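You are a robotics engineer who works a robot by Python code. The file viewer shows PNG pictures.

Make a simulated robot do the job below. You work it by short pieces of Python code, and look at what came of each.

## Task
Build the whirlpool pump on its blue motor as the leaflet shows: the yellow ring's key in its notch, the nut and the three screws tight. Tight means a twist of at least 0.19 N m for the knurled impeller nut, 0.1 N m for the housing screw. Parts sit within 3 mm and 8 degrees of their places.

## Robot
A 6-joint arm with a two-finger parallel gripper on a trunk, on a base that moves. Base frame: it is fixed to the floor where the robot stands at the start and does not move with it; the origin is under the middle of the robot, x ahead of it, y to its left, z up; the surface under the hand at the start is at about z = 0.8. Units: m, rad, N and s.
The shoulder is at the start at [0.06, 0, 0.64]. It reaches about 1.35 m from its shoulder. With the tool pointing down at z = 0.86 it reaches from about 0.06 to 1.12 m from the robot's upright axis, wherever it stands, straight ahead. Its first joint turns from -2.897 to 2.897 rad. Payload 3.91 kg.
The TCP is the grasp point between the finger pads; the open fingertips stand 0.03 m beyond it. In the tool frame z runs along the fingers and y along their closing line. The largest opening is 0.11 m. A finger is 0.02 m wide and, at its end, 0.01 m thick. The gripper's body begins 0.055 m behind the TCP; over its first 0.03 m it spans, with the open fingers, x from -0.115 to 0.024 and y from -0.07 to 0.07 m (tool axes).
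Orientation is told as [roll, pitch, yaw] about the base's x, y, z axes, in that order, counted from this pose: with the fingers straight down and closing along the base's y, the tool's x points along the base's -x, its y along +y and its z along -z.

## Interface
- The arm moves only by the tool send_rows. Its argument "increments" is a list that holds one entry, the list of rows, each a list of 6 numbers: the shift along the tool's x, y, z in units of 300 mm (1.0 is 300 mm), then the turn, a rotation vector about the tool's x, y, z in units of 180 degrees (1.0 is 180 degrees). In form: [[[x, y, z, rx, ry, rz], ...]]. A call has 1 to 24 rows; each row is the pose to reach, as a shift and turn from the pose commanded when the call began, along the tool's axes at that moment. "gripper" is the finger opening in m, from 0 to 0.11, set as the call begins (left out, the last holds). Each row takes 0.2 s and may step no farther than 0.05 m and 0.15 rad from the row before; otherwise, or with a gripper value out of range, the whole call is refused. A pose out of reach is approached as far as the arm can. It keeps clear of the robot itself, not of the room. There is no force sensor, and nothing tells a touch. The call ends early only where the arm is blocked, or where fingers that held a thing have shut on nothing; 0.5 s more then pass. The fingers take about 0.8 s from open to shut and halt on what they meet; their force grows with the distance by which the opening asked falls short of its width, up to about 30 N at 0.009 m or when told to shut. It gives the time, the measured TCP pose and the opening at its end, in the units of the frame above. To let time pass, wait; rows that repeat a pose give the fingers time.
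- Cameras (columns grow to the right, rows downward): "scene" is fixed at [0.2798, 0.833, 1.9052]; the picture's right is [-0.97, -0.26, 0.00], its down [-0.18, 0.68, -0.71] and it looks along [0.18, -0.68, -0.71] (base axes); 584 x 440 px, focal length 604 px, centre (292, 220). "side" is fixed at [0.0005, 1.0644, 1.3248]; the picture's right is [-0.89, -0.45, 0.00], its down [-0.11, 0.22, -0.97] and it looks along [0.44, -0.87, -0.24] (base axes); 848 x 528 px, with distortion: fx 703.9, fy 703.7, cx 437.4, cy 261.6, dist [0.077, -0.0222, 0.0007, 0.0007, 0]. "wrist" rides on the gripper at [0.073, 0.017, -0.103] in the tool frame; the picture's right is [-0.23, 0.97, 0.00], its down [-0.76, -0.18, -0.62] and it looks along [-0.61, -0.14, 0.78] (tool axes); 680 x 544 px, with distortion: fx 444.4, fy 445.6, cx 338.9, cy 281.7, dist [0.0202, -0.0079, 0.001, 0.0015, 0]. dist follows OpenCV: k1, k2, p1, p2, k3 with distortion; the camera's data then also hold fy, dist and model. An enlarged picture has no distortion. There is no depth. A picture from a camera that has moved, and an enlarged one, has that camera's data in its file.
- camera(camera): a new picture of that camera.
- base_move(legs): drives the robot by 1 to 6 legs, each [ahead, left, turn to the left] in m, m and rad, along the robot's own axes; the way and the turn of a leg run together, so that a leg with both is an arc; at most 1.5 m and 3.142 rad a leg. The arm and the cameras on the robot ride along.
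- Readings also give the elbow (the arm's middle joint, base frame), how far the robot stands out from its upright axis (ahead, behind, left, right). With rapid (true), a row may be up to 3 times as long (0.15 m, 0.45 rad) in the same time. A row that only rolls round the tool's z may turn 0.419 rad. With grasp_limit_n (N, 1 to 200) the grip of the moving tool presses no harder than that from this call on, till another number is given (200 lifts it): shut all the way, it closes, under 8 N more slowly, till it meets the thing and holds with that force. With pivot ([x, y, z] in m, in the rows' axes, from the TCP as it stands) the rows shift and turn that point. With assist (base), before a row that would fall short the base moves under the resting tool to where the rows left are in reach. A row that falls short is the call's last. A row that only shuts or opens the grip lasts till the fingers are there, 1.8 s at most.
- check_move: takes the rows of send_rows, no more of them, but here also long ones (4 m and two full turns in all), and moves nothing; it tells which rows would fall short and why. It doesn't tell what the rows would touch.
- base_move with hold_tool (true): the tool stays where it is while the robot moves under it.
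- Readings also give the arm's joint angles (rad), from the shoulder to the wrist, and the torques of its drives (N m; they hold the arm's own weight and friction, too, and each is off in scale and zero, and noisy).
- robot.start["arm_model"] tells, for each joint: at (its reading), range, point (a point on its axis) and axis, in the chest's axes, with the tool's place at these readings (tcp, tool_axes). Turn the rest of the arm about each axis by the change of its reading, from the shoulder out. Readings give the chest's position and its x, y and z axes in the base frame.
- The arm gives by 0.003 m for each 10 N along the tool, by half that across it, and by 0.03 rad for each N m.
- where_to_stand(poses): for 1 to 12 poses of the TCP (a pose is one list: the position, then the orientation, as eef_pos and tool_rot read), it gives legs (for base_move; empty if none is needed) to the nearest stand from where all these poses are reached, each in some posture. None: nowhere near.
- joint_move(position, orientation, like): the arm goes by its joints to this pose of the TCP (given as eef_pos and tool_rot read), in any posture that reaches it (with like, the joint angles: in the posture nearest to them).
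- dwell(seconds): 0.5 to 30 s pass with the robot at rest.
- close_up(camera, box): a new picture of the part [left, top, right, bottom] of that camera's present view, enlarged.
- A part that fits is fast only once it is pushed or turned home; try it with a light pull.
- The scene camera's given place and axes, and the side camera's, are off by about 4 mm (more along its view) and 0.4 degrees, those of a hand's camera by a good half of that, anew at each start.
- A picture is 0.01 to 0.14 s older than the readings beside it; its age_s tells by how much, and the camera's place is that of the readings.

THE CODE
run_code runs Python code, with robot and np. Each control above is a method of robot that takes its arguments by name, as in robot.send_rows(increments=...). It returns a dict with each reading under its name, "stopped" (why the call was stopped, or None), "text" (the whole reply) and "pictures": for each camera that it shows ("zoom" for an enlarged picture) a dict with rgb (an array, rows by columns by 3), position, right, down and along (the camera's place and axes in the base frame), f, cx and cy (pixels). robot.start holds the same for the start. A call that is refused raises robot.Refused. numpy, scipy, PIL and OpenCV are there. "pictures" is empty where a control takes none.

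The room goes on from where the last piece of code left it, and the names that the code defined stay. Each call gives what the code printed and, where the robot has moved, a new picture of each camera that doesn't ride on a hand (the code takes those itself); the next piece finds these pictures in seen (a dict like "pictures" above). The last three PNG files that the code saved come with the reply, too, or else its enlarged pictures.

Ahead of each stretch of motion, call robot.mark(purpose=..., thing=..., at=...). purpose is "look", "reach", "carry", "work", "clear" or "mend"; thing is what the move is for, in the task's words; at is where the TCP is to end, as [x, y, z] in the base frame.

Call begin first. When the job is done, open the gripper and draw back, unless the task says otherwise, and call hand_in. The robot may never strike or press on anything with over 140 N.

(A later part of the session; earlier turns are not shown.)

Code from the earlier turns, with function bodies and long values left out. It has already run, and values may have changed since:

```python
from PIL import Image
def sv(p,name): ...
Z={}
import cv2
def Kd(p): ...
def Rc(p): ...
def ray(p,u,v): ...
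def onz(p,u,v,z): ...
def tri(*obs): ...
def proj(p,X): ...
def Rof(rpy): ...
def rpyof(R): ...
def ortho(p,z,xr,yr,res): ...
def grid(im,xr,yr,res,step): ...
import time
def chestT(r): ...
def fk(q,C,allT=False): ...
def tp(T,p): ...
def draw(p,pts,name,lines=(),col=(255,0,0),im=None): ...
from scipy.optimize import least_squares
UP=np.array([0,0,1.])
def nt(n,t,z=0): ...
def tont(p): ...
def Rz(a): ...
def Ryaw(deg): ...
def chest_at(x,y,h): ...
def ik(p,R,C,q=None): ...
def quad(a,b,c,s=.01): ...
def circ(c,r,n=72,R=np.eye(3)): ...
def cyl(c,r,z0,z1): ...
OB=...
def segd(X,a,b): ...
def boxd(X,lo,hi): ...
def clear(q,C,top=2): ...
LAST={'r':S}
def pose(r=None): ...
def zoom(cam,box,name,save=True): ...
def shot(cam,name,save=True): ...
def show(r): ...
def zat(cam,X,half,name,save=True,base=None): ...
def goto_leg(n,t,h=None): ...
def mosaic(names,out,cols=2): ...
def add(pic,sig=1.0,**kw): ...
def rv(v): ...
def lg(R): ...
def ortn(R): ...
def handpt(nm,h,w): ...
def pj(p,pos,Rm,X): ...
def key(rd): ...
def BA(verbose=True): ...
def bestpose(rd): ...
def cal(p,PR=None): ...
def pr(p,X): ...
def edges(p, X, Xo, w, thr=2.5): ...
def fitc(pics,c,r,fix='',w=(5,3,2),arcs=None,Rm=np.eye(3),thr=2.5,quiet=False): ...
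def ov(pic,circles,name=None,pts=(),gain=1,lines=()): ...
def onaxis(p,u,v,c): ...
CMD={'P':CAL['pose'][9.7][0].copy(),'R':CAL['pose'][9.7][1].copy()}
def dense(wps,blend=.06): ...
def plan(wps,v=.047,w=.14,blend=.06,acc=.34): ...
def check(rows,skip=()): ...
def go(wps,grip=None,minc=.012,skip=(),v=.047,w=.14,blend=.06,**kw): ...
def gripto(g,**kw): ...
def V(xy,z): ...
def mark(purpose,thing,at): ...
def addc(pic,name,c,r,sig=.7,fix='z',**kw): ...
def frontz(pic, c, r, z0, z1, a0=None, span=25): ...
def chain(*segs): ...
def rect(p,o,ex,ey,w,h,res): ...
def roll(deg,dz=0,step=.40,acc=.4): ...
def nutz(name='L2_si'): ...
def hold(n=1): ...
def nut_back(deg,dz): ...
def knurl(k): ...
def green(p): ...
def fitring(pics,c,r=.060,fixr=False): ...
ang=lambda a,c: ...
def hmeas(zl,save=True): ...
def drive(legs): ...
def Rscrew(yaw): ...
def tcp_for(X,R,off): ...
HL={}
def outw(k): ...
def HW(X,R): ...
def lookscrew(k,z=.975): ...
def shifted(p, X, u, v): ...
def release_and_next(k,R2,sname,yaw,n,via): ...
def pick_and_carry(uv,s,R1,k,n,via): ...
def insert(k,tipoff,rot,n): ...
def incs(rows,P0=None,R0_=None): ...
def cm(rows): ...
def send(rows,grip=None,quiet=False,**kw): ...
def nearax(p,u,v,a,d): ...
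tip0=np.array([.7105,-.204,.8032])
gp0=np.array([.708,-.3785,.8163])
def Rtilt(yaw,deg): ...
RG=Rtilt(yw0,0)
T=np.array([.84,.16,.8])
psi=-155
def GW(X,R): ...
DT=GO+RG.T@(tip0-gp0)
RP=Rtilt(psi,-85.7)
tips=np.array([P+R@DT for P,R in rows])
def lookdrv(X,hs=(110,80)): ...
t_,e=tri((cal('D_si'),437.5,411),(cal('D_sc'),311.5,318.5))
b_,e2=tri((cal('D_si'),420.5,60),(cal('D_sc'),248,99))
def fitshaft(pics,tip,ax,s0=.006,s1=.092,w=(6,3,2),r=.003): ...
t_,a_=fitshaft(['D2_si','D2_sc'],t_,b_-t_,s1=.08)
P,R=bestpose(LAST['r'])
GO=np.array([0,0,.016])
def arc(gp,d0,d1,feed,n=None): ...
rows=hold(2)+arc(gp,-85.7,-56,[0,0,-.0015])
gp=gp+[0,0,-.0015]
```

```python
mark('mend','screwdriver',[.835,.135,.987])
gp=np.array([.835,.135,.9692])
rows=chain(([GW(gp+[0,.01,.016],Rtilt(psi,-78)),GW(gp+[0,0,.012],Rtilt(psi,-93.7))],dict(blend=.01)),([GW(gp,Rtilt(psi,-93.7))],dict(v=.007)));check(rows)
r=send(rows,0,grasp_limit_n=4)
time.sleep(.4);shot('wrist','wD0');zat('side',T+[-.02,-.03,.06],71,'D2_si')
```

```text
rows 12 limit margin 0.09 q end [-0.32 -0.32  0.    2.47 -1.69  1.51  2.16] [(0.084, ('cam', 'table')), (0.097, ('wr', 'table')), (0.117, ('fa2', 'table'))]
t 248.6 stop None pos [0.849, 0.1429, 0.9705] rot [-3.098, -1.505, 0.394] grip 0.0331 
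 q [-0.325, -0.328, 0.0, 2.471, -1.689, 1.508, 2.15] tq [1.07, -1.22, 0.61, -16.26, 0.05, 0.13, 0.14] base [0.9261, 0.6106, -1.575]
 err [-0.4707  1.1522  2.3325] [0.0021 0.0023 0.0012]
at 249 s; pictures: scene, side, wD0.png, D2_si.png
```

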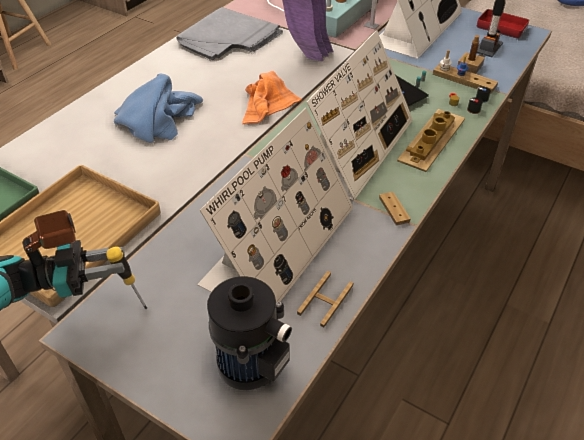

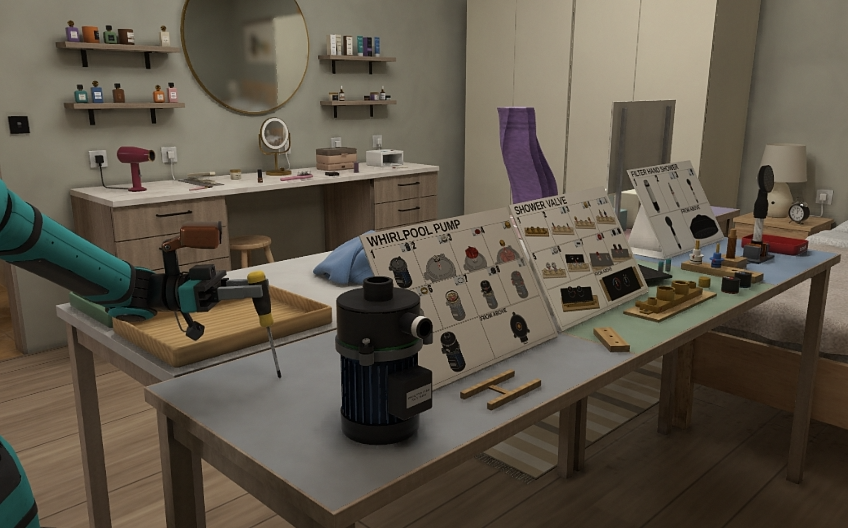

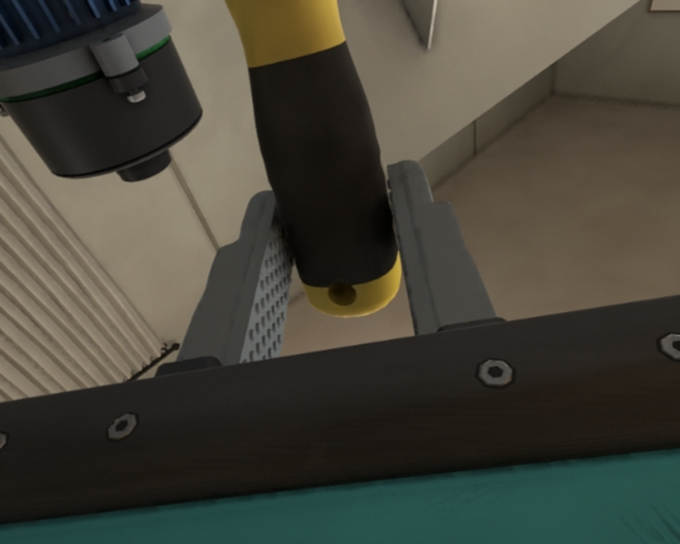

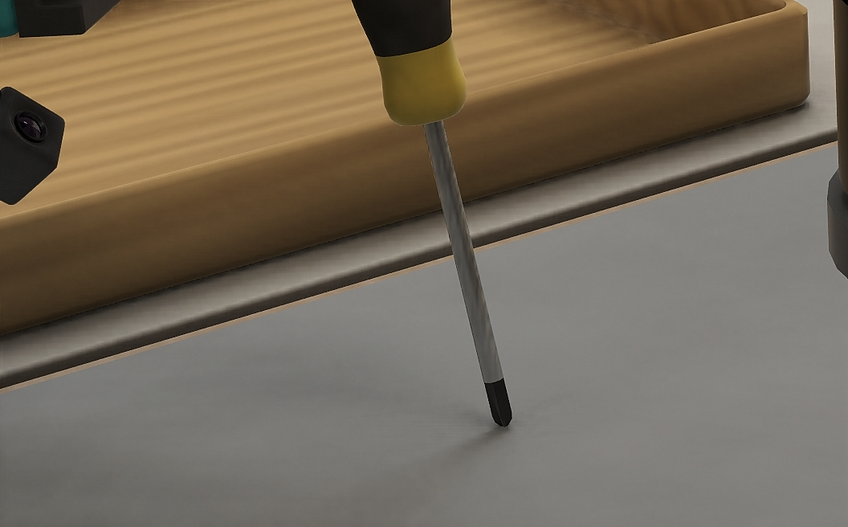

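```python
mark('work','screwdriver',gp+[0,0,.016])
rows=arc(gp,-93.7,-64,[0,0,-.001]);check(rows)
r=send(rows);gp=gp+[0,0,-.001]
lookdrv(T+[-.02,-.03,.11],(130,80))
```

```text
rows 6 limit margin 0.11 q end [-0.26 -0.4   0.    2.31 -1.18  1.26  1.81] [(0.087, ('cam', 'table')), (0.107, ('wr', 'table')), (0.127, ('fa2', 'table'))]
t 250.4 stop None pos [0.8478, 0.1415, 0.9753] rot [0.0, -1.112, -2.703] grip 0.0322 
 q [-0.26, -0.405, 0.0, 2.309, -1.182, 1.267, 1.803] tq [1.24, -1.67, 0.49, -20.67, -1.18, 0.19, 0.15] base [0.9261, 0.6106, -1.575]
 err [-0.2333  0.4225  0.0861] [ 0.0021 -0.0045  0.0023]
at 250 s; pictures: scene, side, D_si.png, D_sc.png, wD.png
```

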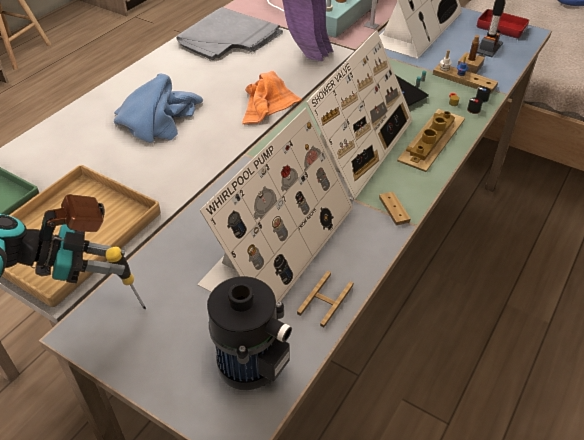

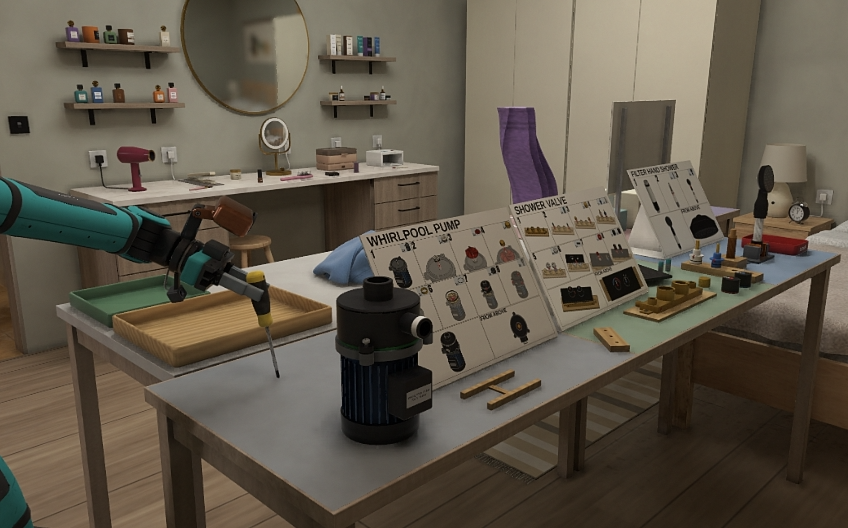

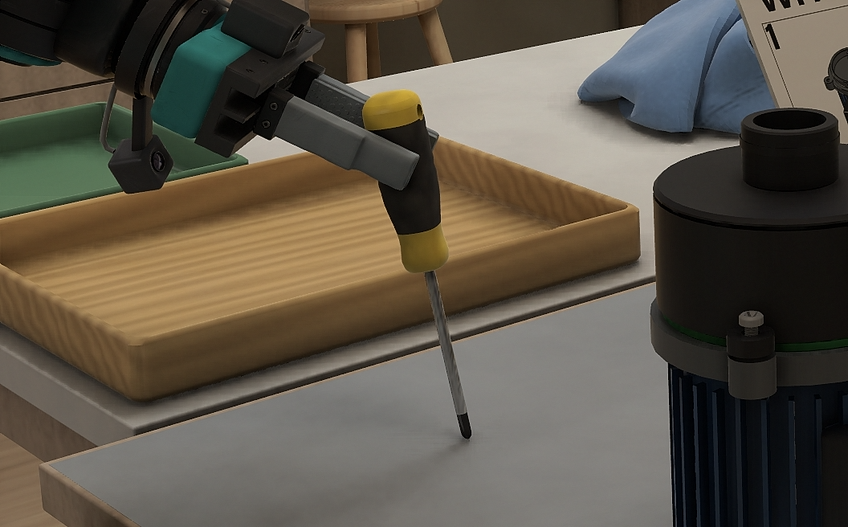

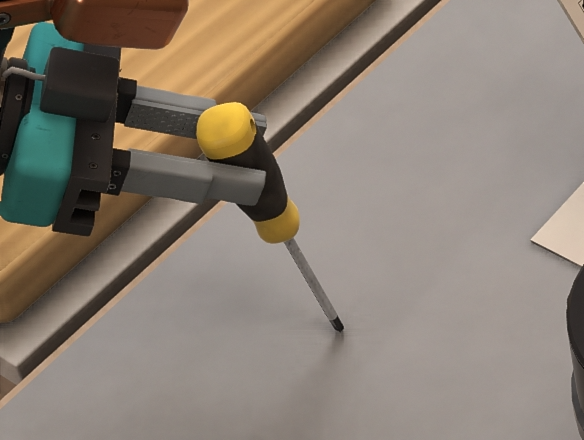

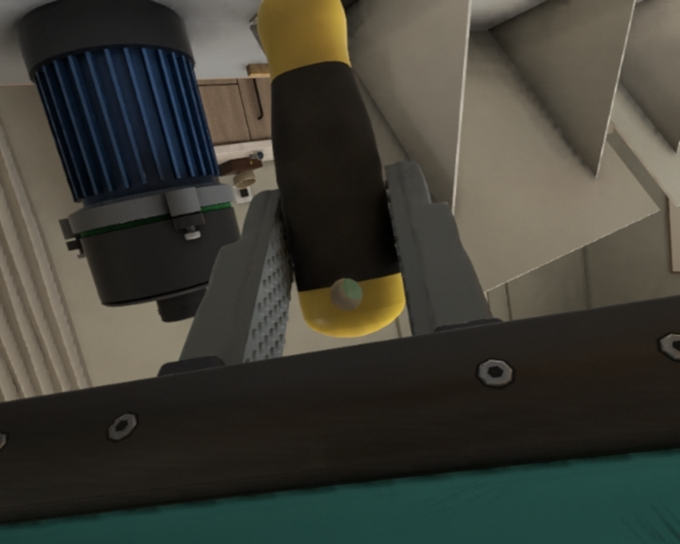

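```python
def inplane(pic,u,v):
    P,R=bestpose(Z[pic]['rd']);o,d=ray(cal(pic),u,v);o=R.T@(o-P);d=R.T@d;return o-d*o[1]/d[1]
def drvline(obs):
    for pic,t,b in obs:
        t=inplane(pic,*t);b=inplane(pic,*b);d=(t-b)/np.linalg.norm(t-b);s=(GO-t)@(-d);print(pic,'tip',t,'butt',b,'angle',np.degrees(np.arctan2(d[0],d[2])).round(1),'s',s.round(4),'off',(t-d*s-GO)*1000)
drvline([('D_si',(467,439),(390,97)),('D_sc',(341,331),(224,121))])
rows=arc(gp,-64,-29,[0,0,-.003]);check(rows)
r=send(rows);gp=gp+[0,0,-.003]
lookdrv(T+[-.02,-.03,.11],(130,80))
```

```text
D_si tip [0.1388 0.     0.1171] butt [-0.0266  0.      0.    ] angle 54.7 s 0.1717 off [-1.3547  0.      1.9156]
D_sc tip [0.1392 0.     0.1177] butt [-0.026  0.     0.002] angle 55.0 s 0.1724 off [-1.9977  0.      2.8529]
rows 7 limit margin 0.27 q end [-0.01 -0.38  0.    2.12 -0.49  1.21  1.28] [(0.103, ('brown', 'leaflet')), (0.144, ('cam', 'table')), (0.163, ('brown', 'motor'))]
t 252.5 stop None pos [0.8427, 0.1394, 0.9804] rot [-0.002, -0.505, -2.704] grip 0.0322 
 q [-0.016, -0.382, 0.0, 2.122, -0.49, 1.22, 1.274] tq [0.66, -2.86, 0.57, -21.02, -0.5, -0.2, 0.15] base [0.9261, 0.6106, -1.575]
 err [0.6698 1.1218 1.2061] [ 0.0021 -0.0003  0.0003]
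at 252 s; pictures: scene, side, D_si.png, D_sc.png, wD.png
```

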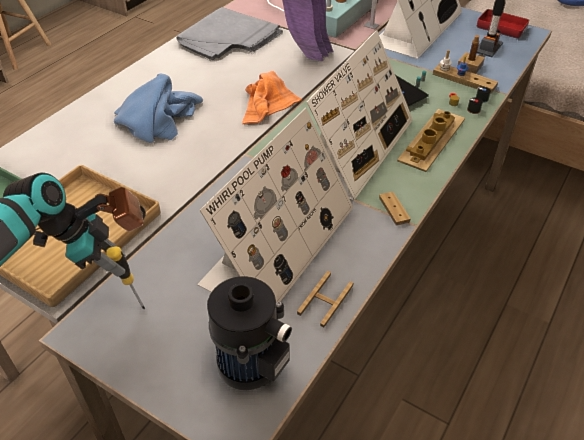

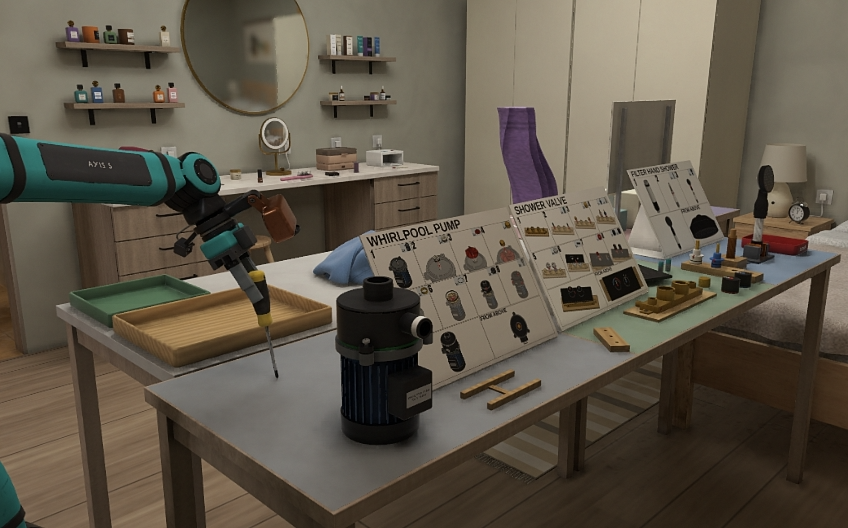

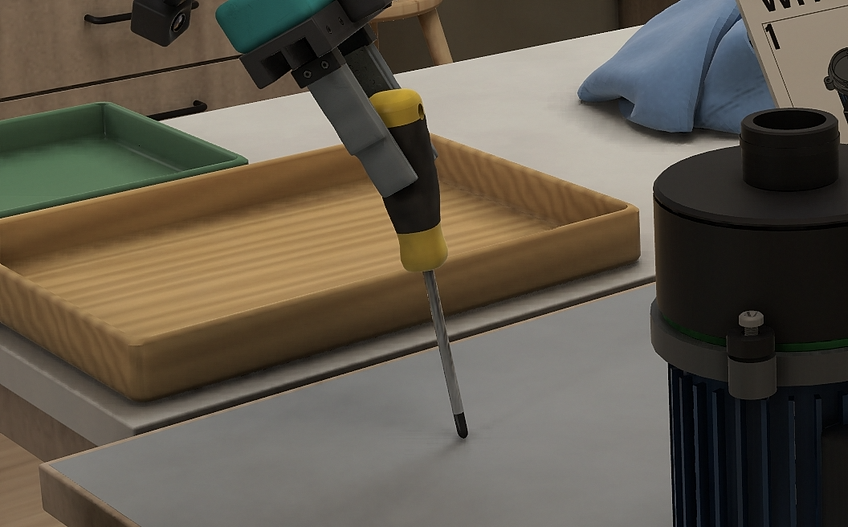

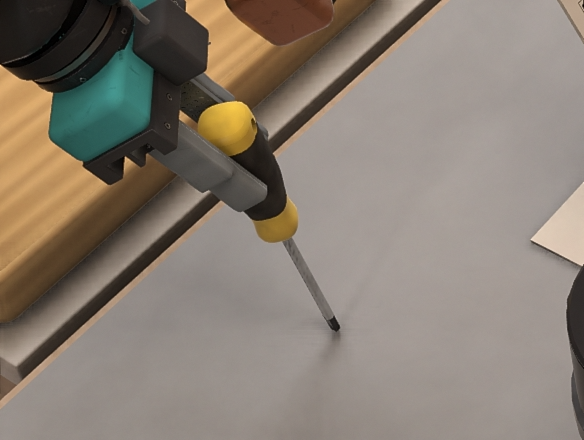

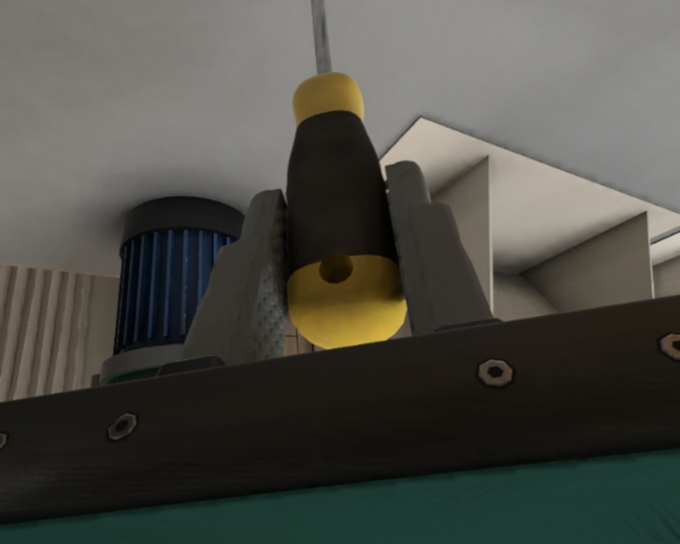

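```python
drvline([('D_si',(463.5,438.5),(394,96)),('D_sc',(337.5,331),(226,120))])
```

```text
D_si tip [0.0569 0.     0.1751] butt [-0.0157  0.     -0.0137] angle 21.0 s 0.169 off [-3.7493  0.      1.4421]
D_sc tip [0.0568 0.     0.1756] butt [-0.0154  0.     -0.012 ] angle 21.0 s 0.1694 off [-4.0075  0.      1.5404]
at 252 s; pictures: none, as the robot has not moved
```

```python
hd=np.array([np.cos(np.radians(psi)),np.sin(np.radians(psi)),0])
rows=arc(gp,-29,7,[0,0,-.004]);gp1=gp+[0,0,-.004];dn=hd*np.sin(np.radians(7))-UP*np.cos(np.radians(7))
rows+=[GW(gp1+dn*.018*x,Rtilt(psi,7)) for x in(.2,.5,.8,1)];gp=gp1+dn*.018
assert check(rows)>.015
r=send(rows)
lookdrv(T+[-.02,-.03,.11],(130,80))
```

```text
rows 11 limit margin 0.46 q end [ 0.27 -0.24  0.    2.02  0.09  1.45  0.85] [(0.042, ('brown', 'leaflet')), (0.099, ('brown', 'motor')), (0.116, ('wr', 'leaflet'))]
t 255.2 stop None pos [0.8303, 0.1335, 0.9608] rot [-0.001, 0.126, -2.704] grip 0.0322 
 q [0.271, -0.251, 0.0, 2.016, 0.096, 1.459, 0.846] tq [0.87, -9.43, 0.39, -19.2, 0.06, -0.08, 0.05] base [0.9261, 0.6106, -1.575]
 err [-0.9447  0.2511  1.5851] [ 0.0025 -0.003   0.0014]
at 255 s; pictures: scene, side, D_si.png, D_sc.png, wD.png
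```

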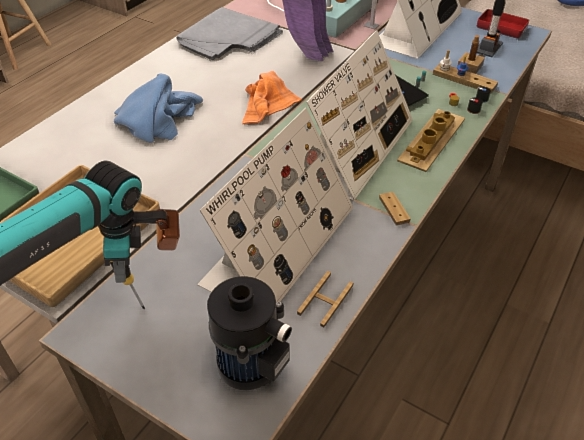

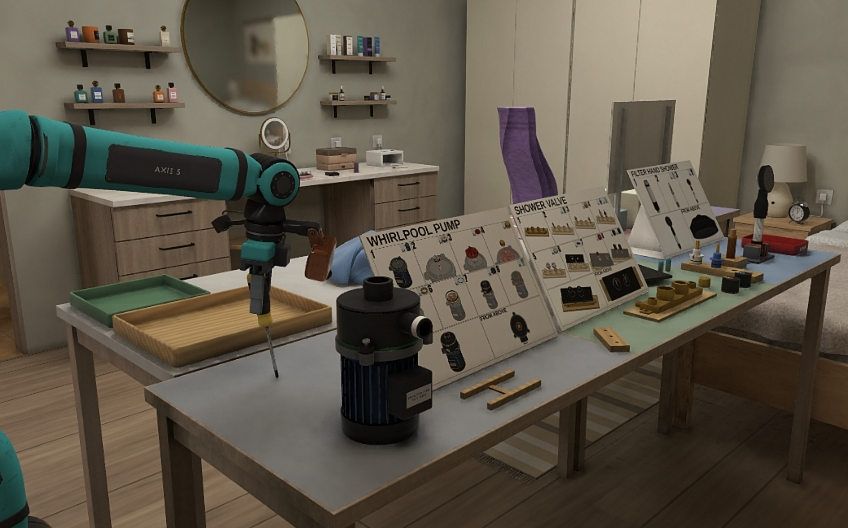

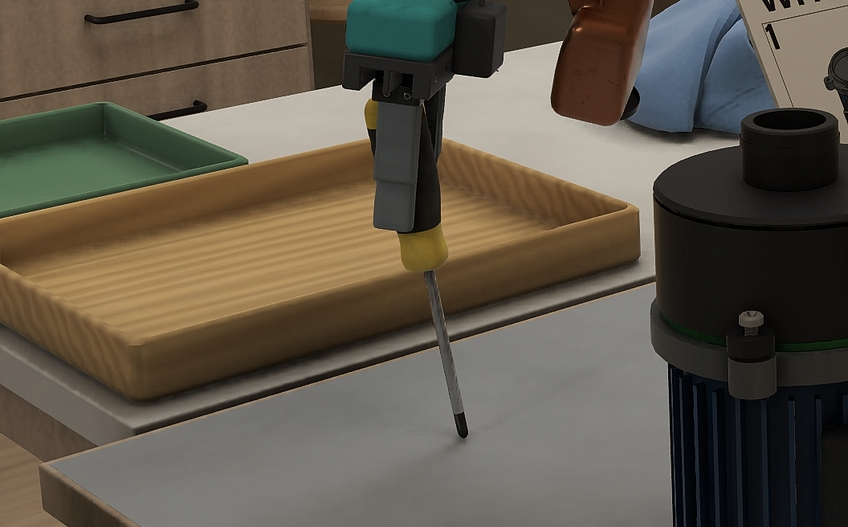

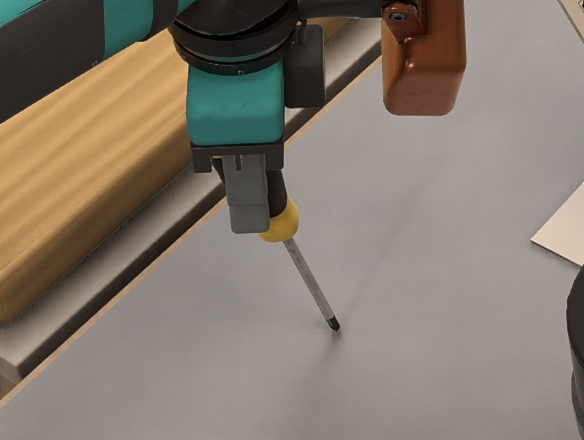

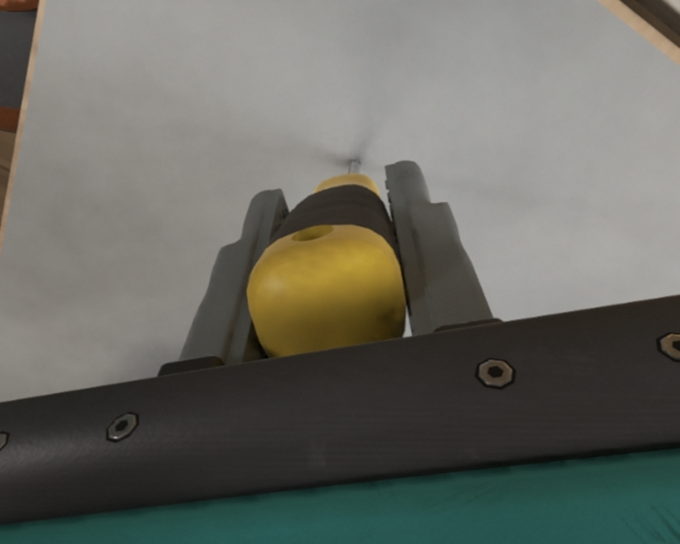

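```python
drvline([('D_si',(463.5,438.5),(428.5,272)),('D_sc',(337.5,331),(288,241)),('D_si',(463.5,438.5),(394,96))])
```

```text
D_si tip [-0.0421  0.      0.1578] butt [-0.0153  0.      0.0611] angle -15.5 s 0.1479 off [-2.6461  0.     -0.7328]
D_sc tip [-0.0426  0.      0.1585] butt [-0.0177  0.      0.0702] angle -15.8 s 0.1487 off [-2.2394  0.     -0.6317]
D_si tip [-0.0421  0.      0.1578] butt [ 0.0106  0.     -0.0376] angle -15.1 s 0.1479 off [-3.6148  0.     -0.9748]
at 255 s; pictures: none, as the robot has not moved
```

```python
tipT=np.array([-.0423,0,.158]);dT=np.array([np.sin(np.radians(-15.4)),0,np.cos(np.radians(-15.4))]);CT=tipT-dT*.165;print(CT)
tipW=CMD['P']+CMD['R']@tipT
rows=[]
for x in(.12,.35,.62,.86,1):
    lam=np.radians(8.4*(1-x));Rr=Rtilt(psi,7*(1-x));Cn=tipW+(.165-.0025*x)*(UP*np.cos(lam)-hd*np.sin(lam));rows.append((Cn-Rr@CT,Rr))
assert check(rows)>.012
r=send(rows)
lookdrv(T+[-.02,-.03,.11],(130,80))
```

```text
[ 0.0015  0.     -0.0011]
rows 5 limit margin 0.55 q end [ 0.27 -0.25  0.    2.02  0.    1.37  0.86] [(0.032, ('brown', 'leaflet')), (0.092, ('brown', 'motor')), (0.114, ('body', 'leaflet'))]
t 256.7 stop None pos [0.8085, 0.1232, 0.9596] rot [0.0, 0.005, -2.705] grip 0.0322 
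 q [0.271, -0.251, 0.0, 2.016, 0.003, 1.379, 0.859] tq [0.58, -9.73, 0.54, -19.12, 0.07, -0.14, 0.07] base [0.9261, 0.6106, -1.575]
 err [-0.7702  0.198   0.9382] [ 0.0021 -0.0045  0.0003]
at 257 s; pictures: scene, side, D_si.png, D_sc.png, wD.png
```

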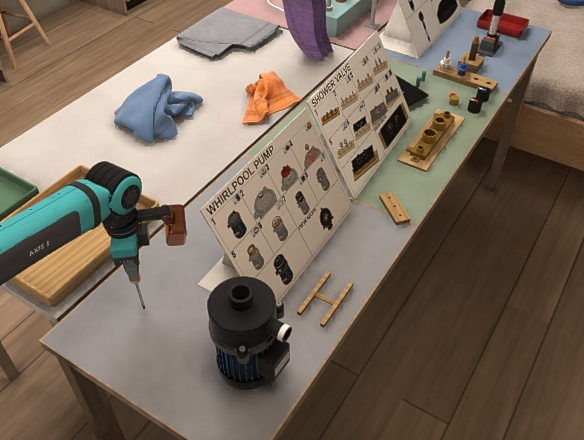

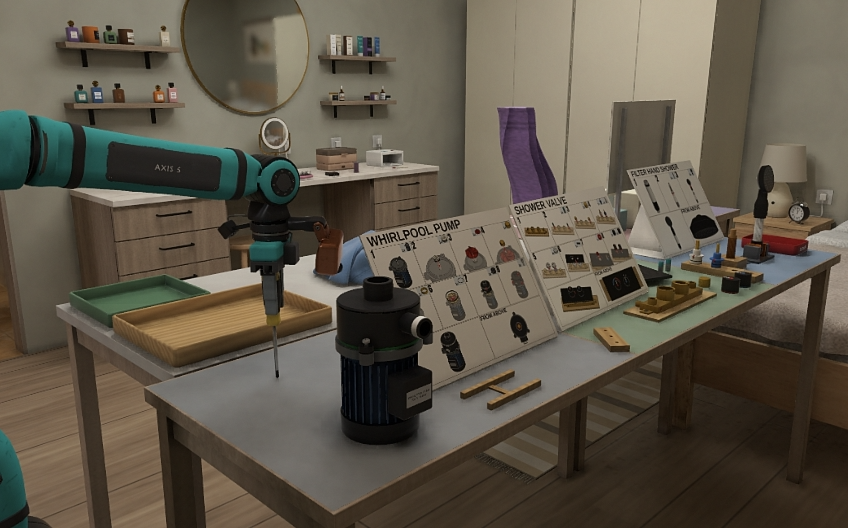

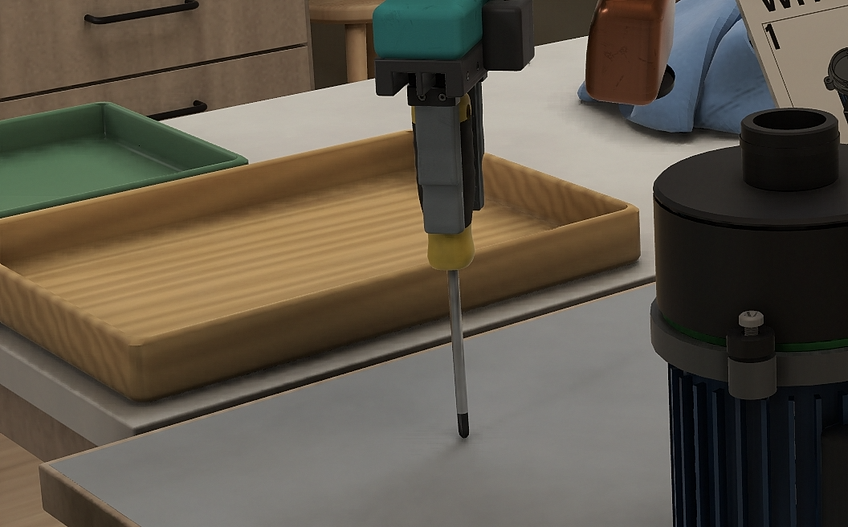

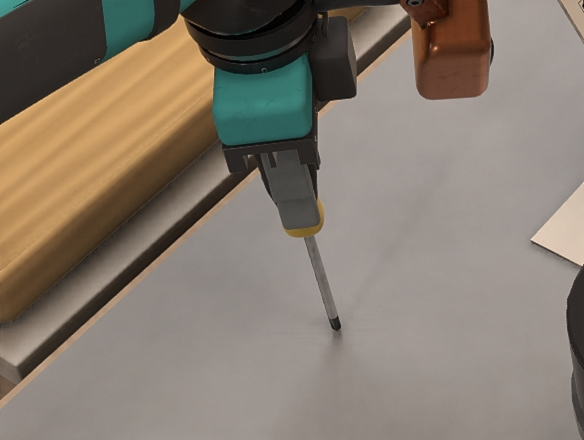

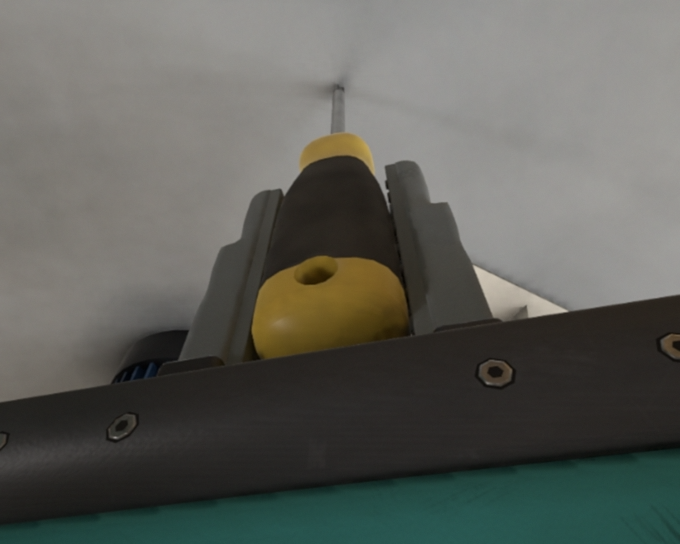

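```python
zoom('wrist',[282,42,396,133],'wD1');zat('side',V(tipW,.84),71,'D2_si');zat('scene',V(tipW,.84),49,'D2_sc')
drvline([('D_si',(464.5,438.5),(453.5,272)),('D_sc',(337.5,331),(310,238))])
```

```text
D_si tip [0.0012 0.     0.1599] butt [0.0025 0.     0.0604] angle -0.8 s 0.1439 off [3.1076 0.     0.0419]
D_sc tip [0.0014 0.     0.1603] butt [0.0026 0.     0.0694] angle -0.8 s 0.1443 off [3.3286 0.     0.0452]
at 257 s; pictures: wD1.png, D2_si.png, D2_sc.png
```

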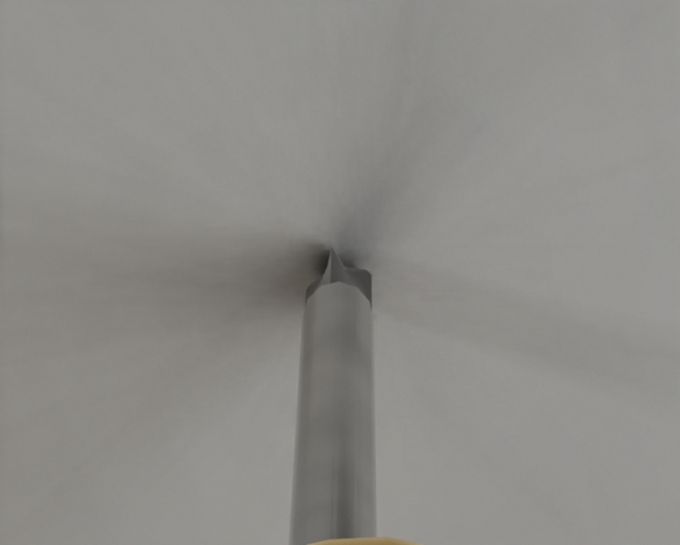

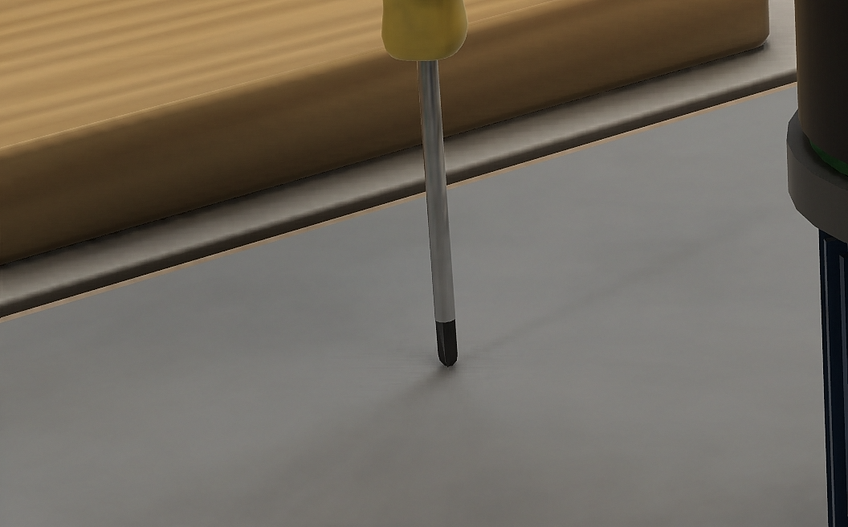

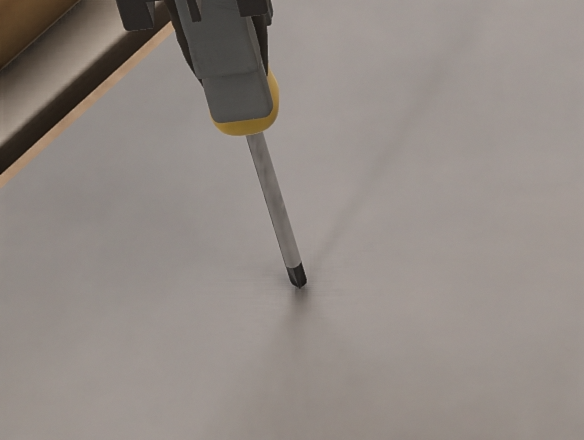

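```python
r=send([(CMD['P']+CMD['R']@np.array([.0018,0,.0003]),CMD['R'])]*2,quiet=True)
r=gripto(0,grasp_limit_n=200)
TIP=np.array([0,0,.1597])
def TW(X,R): return (np.array(X,float)-R@TIP,R)
k='N';RN=Ryaw(-3);x0=CMD['P']+CMD['R']@TIP
mark('carry','screwdriver',V(HL[k],1.128))
rows=plan([TW(V(x0+[.005,.03,0],.92),Ryaw(-145)),TW([.70,.30,1.03],Ryaw(-85)),TW([.54,.33,1.03],Ryaw(-25)),TW(V(HL[k]+outw(k)*.004,1.005),RN),TW(V(HL[k],.985),RN)],blend=[.06,.08,.04,.01])
tips=np.array([P+R@TIP for P,R in rows]);print([round(min(segd(OB['motor'],t,t+[0,0,.1]),1),3) for t in tips])
assert check(rows)>.015
r=send(rows)
def looktip(k,z=.977):
    time.sleep(.4);X=V(HL[k],z);zat('wrist',X,57,'wY',False);zat('side',X,71,'Y_si',False);zat('scene',X,49,'Y_sc',False)
    out=[]
    for n,hw,hh,m in(('Y_si',50,60,4),('Y_sc',50,60,4),('wY',100,120,2)):
        p=cal(n);u,v=np.round(pr(p,X)).astype(int);im=np.asarray(p['rgb'],float)[v-hh:v+hh,u-hw:u+hw];im=255*(im/255)**.6
        out.append(cv2.resize(im,None,fx=m,fy=m,interpolation=cv2.INTER_CUBIC).clip(0,255));q=dict(p);q.update(rgb=out[-1],f=p['f']*m,cx=(p['cx']-(u-hw)+.5)*m-.5+400*(len(out)-1),cy=(p['cy']-(v-hh)+.5)*m-.5);Z[n+'4']=q
    mosaic(out,'Y4.png',3)
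    P,R=bestpose(LAST['r']);print('tip',P+R@TIP,'rel',P+R@TIP-HL[k])
looktip(k)
```

```text
t 257.7 stop None pos [0.8102, 0.1252, 0.9594] rot [0.0, 0.002, -2.704] grip 0.0318 
 q [0.267, -0.255, 0.0, 2.018, 0.002, 1.377, 0.864] tq [0.71, -9.41, 0.41, -19.29, 0.01, -0.07, 0.02] base [0.9261, 0.6106, -1.575]
 err [-0.7016  1.4373  1.0382] [ 0.0008 -0.0018  0.0013]
[np.float64(0.195), np.float64(0.194), np.float64(0.191), np.float64(0.179), np.float64(0.163), np.float64(0.148), np.float64(0.135), np.float64(0.125), np.float64(0.119), np.float64(0.114), np.float64(0.108), np.float64(0.102), np.float64(0.094), np.float64(0.085), np.float64(0.076), np.float64(0.071), np.float64(0.068), np.float64(0.064), np.float64(0.055), np.float64(0.039), np.float64(0.022), np.float64(0.012), np.float64(0.01)]
rows 23 limit margin 0.19 q end [ 0.96 -0.15  0.    1.59 -0.    1.7  -2.48] [(0.037, ('brown', 'leaflet')), (0.1, ('brown', 'motor')), (0.119, ('body', 'leaflet'))]
t 263.3 stop None pos [0.5197, 0.2675, 1.1442] rot [0.003, -0.004, -0.048] grip 0.0315 
 q [0.962, -0.147, 0.0, 1.587, 0.0, 1.705, -2.487] tq [0.56, -17.44, 0.49, -20.84, 0.15, 0.26, 0.08] base [0.9261, 0.6106, -1.575]
 err [-1.3416 -0.8356 -0.5   ] [ 0.0028 -0.0041  0.0044]
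tip [0.5203 0.2675 0.984 ] rel [-0.0008 -0.0009  0.0215]
at 263 s; pictures: scene, side, Y4.png
```

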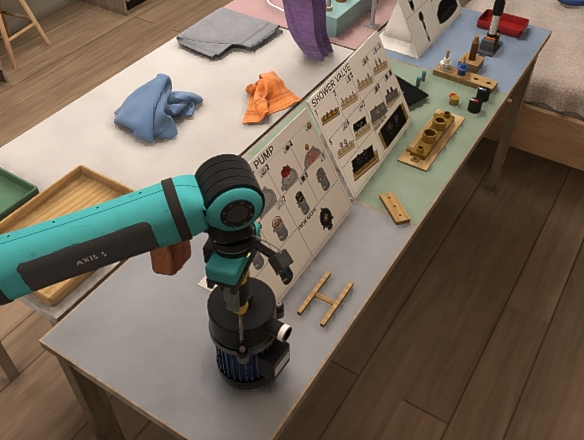

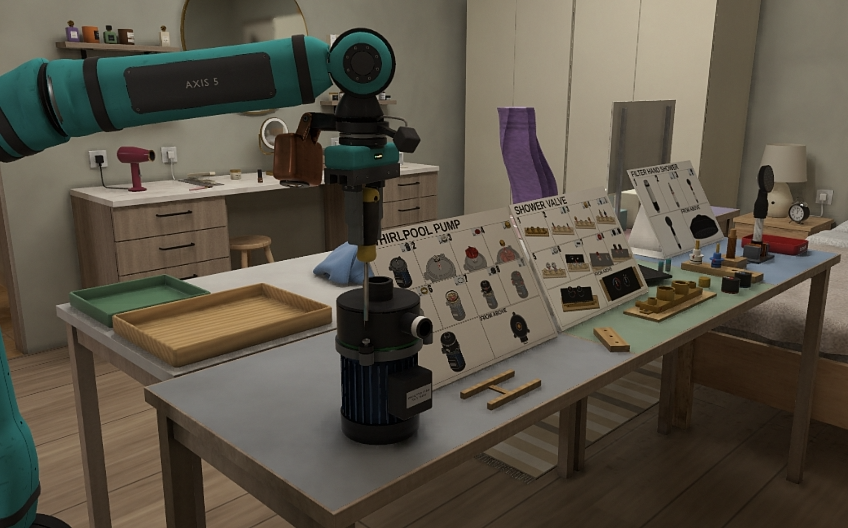

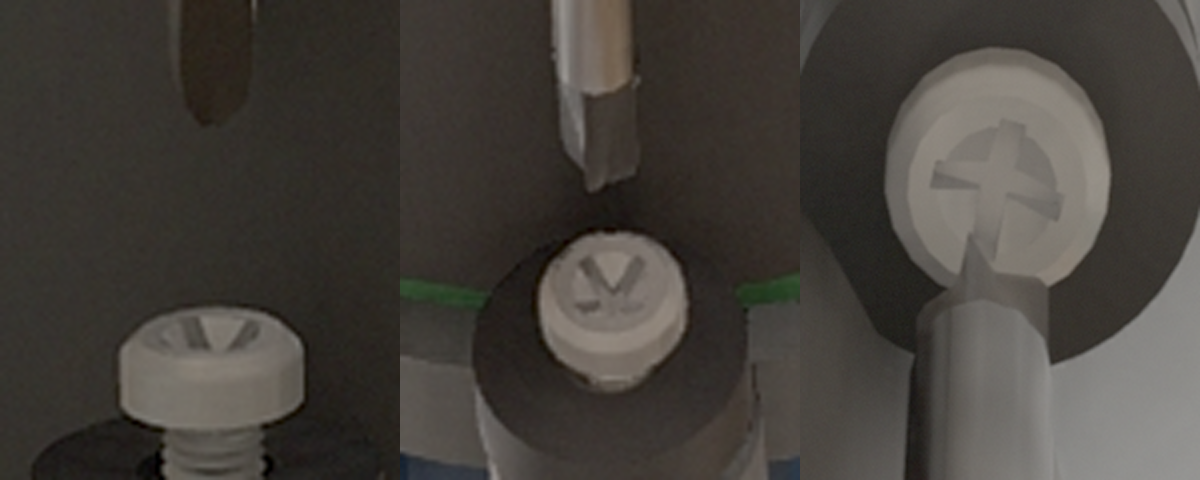

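```python
a,b,w=Z['Y_si4'],Z['Y_sc4'],Z['wY4']
h,e=tri((a,211,325),(b,612,281));print(h,e,onz(w,996,190,h[2]))
w2=shifted(w,h,996,190);t,e=tri((a,215,122),(b,603,180),(w2,984,268));print(t-h,e,tri((a,215,122),(b,603,180))[0]-h)
def crossaz(w,p1,p2,z=.971):
    d=onz(w,*p1,z)-onz(w,*p2,z);return np.degrees(np.arctan2(d[1],d[0]))%90
print(crossaz(w,(1013,121),(980,258)),crossaz(w,(1061,207),(932,174)))
```

```text
[0.5204 0.2682 0.9717] [0.0001 0.0001] [0.5202 0.2684 0.9717]
[ 0.     -0.0007  0.0126] [0.0001 0.0002 0.0001] [ 0.0001 -0.0008  0.0125]
59.943430233221136 60.51131486087994
at 263 s; pictures: none, as the robot has not moved
```

```python
c=CMD['P']+[0,.0006,0];RN=Ryaw(-30)
mark('work','housing screw 1',c+[0,0,-.022])
rows=chain(([(c+[0,0,-.008],RN)],dict(v=.005)),([(c+[0,0,-.0195],RN)],dict(v=.005)))
r=send(rows);looktip(k,.972)
```

```text
t 265.8 stop None pos [0.5199, 0.2691, 1.1277] rot [0.0, -0.001, -0.521] grip 0.0315 
 q [0.963, -0.155, 0.0, 1.625, 0.0, 1.67, -2.016] tq [0.95, -13.33, 0.09, -17.97, 0.44, 0.28, 0.07] base [0.9261, 0.6106, -1.575]
 err [-1.1416  0.1644  2.5   ] [-0.0005 -0.0009  0.0026]
tip [0.5204 0.2689 0.9678] rel [-0.0007  0.0006  0.0053]
at 266 s; pictures: scene, side, Y4.png
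```

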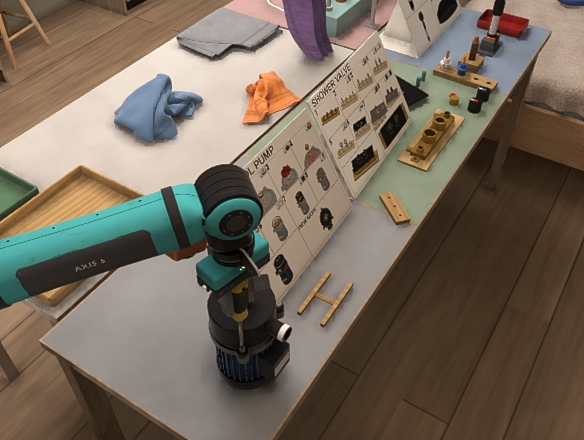

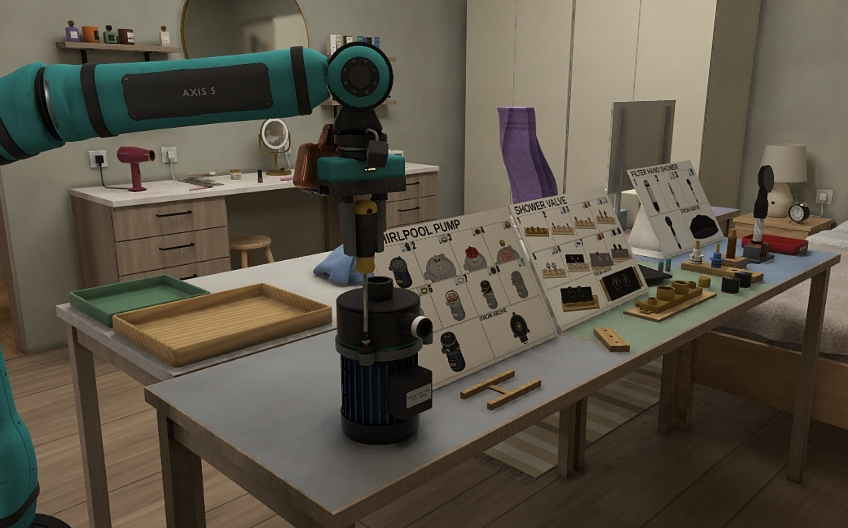

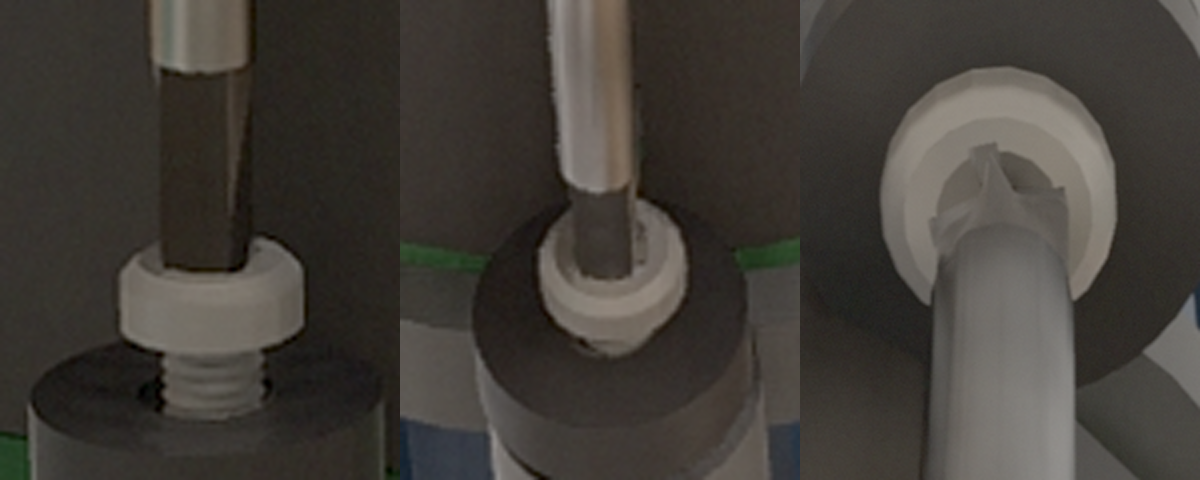

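```python
def headz(): return [x for x in frontz('Y_si',[.5204,.2682],.0057,.9595,.974,span=40) if x[1]>.8]
print(headz())
r=send(roll(270,dz=-.0008,step=.38));looktip(k,.972);print(headz())
```

```text
[(0.9631, 1.3), (0.9638, 0.9), (0.9672, 5.1), (0.9722, 4.5)]
Traceback (most recent call last):
  File "code105", line 4, in <module>
    r=send(roll(270,dz=-.0008,step=.38));looktip(k,.972);print(headz())
  File "code81", line 5, in send
    assert 'would fall short' not in x,x['text']
           ^^^^^^^^^^^^^^^^^^^^^^^^^^^
AssertionError: would fall short: row 10, 11, 12, 13, 14, 15 (row 10: joint 6 at its end (1 is at the shoulder); short by 0.001 m and 2.007 rad; another posture of the arm reaches the last pose; with assist the robot looks for a place from which the rows are in reach)
at 266 s; pictures: scene, side
```

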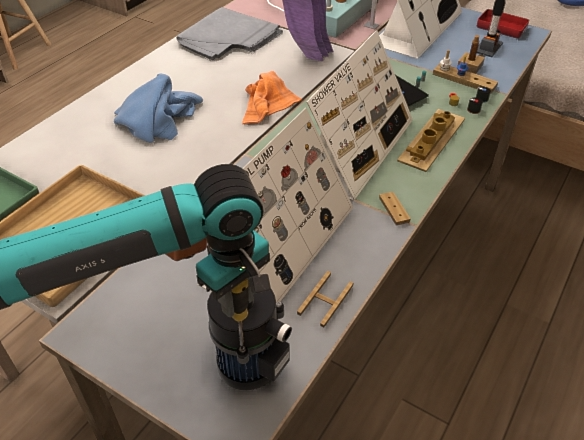

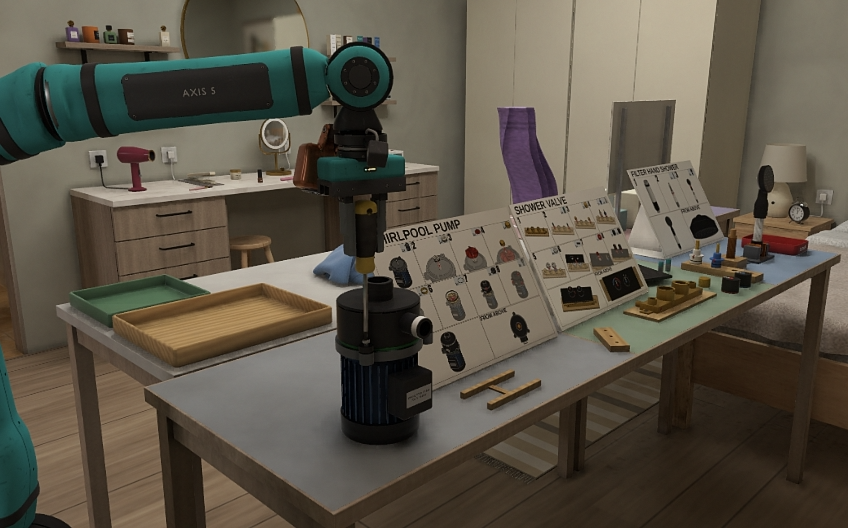

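```python
def cm(rows):
    I=np.array(incs(rows))
    for i in range(1,len(I)):
        v=I[i,3:];n=np.linalg.norm(v)
        if n>1e-6:
            alt=v*(1-2/n)
            if np.linalg.norm(alt-I[i-1,3:])<np.linalg.norm(v-I[i-1,3:]):I[i,3:]=alt
    idx=np.unique(np.linspace(0,len(rows)-1,min(24,len(rows))).round().astype(int))
    return robot.check_move(increments=[I[idx].tolist()])
r=send(roll(270,dz=-.0008,step=.38));looktip(k,.972);print(headz())
```

```text
t 269.6 stop None pos [0.5208, 0.27, 1.1271] rot [-0.002, 0.007, 1.052] grip 0.0315 
 q [0.965, -0.157, 0.0, 1.627, 0.003, 1.667, 2.691] tq [0.45, -12.97, 0.35, -17.18, 0.02, 0.42, -0.02] base [0.9261, 0.6106, -1.575]
 err [-0.2416  1.0644  2.7   ] [-0.0071  0.0018  0.0048]
tip [0.5207 0.2682 0.9672] rel [-0.0003 -0.0002  0.0047]
[(0.9632, 1.7), (0.9664, 5.2), (0.9714, 4.5), (0.9732, 1.0)]
at 270 s; pictures: scene, side, Y4.png
```

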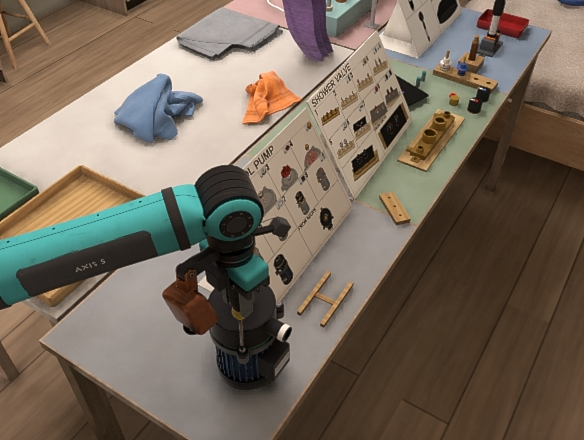

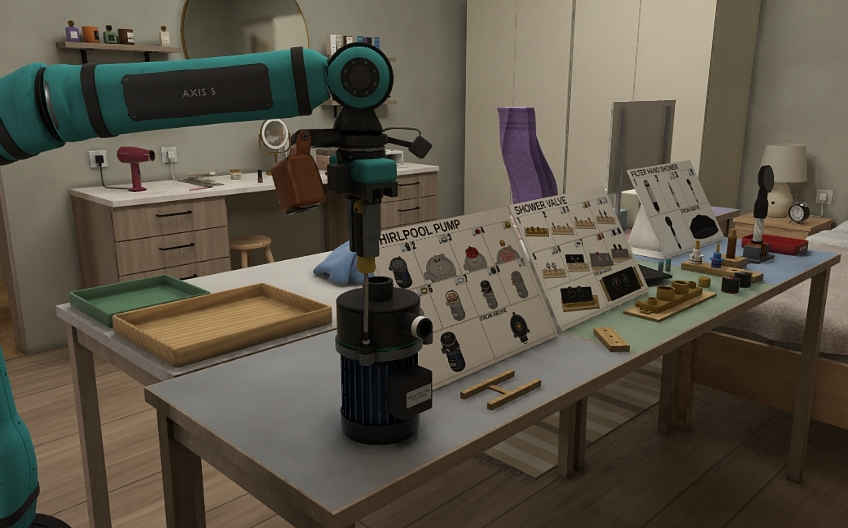

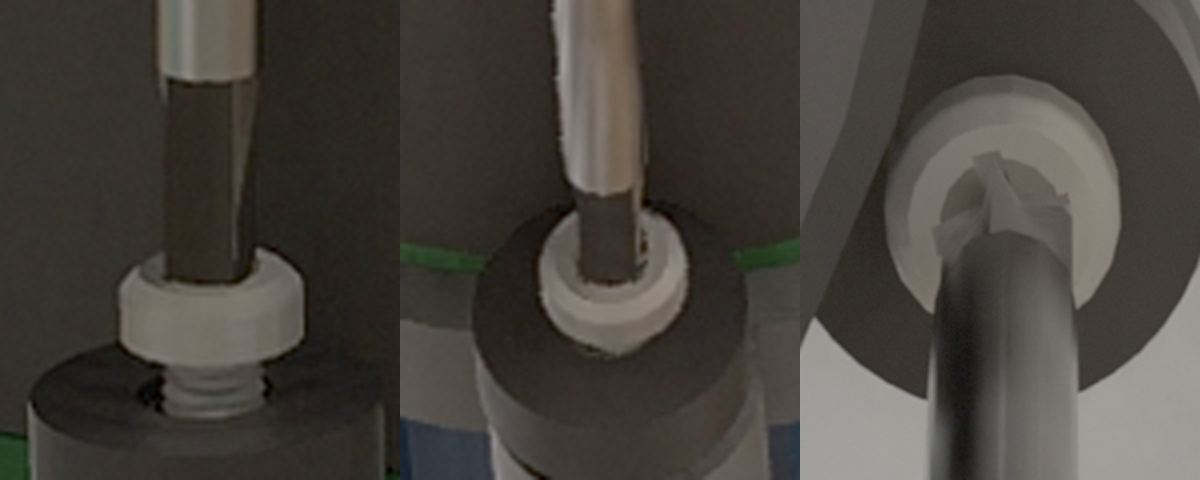

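```python
def reseat(deg=270,lift=.0095,dxy=(0,0),dz=0,quiet=True):
    P0,R0_=CMD['P'].copy(),CMD['R'].copy();keep=dict(CMD)
    rows=[(P0+[0,0,lift*x],R0_) for x in(.45,.9)]
    CMD['P']=P0+[dxy[0],dxy[1],lift];rows+=roll(-deg,step=.41);CMD.update(keep);R1=rows[-1][1]
    rows+=[(P0+[dxy[0],dxy[1],dz+lift*x],R1) for x in(.7,.3,0)]
    return send(rows,quiet=quiet)
def st(r): 
    P,R=pose(r);return 'ez %.1f tq %s'%((P-CMD['P'])[2]*1000,r['joint torques'])
r=reseat();print(st(r));looktip(k,.972);Image.open('Y4.png').save('Y5.png')
if (pose(r)[0]-CMD['P'])[2]<.0048:
    r=send(roll(270,dz=-.00075,step=.41));looktip(k,.972);print(headz())
```

```text
ez 2.7 tq [0.7, -14.33, 0.59, -17.9, 0.04, 0.51, 0.02]
tip [0.5212 0.2688 0.9677] rel [0.0002 0.0004 0.0052]
t 277.0 stop None pos [0.5211, 0.2698, 1.1265] rot [0.0, 0.004, 1.055] grip 0.0315 
 q [0.965, -0.157, 0.0, 1.628, 0.003, 1.665, 2.69] tq [1.07, -12.98, 0.6, -17.37, 0.11, 0.37, 0.06] base [0.9261, 0.6106, -1.575]
 err [0.0584 0.8644 2.85  ] [-0.0035  0.002   0.0078]
tip [0.5209 0.2685 0.9664] rel [-0.0001  0.0002  0.004 ]
[(0.9632, 1.8), (0.9643, 1.0), (0.9657, 4.9), (0.9686, 0.9), (0.9707, 4.7), (0.9725, 1.2)]
at 277 s; pictures: scene, side, Y5.png, Y4.png
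```

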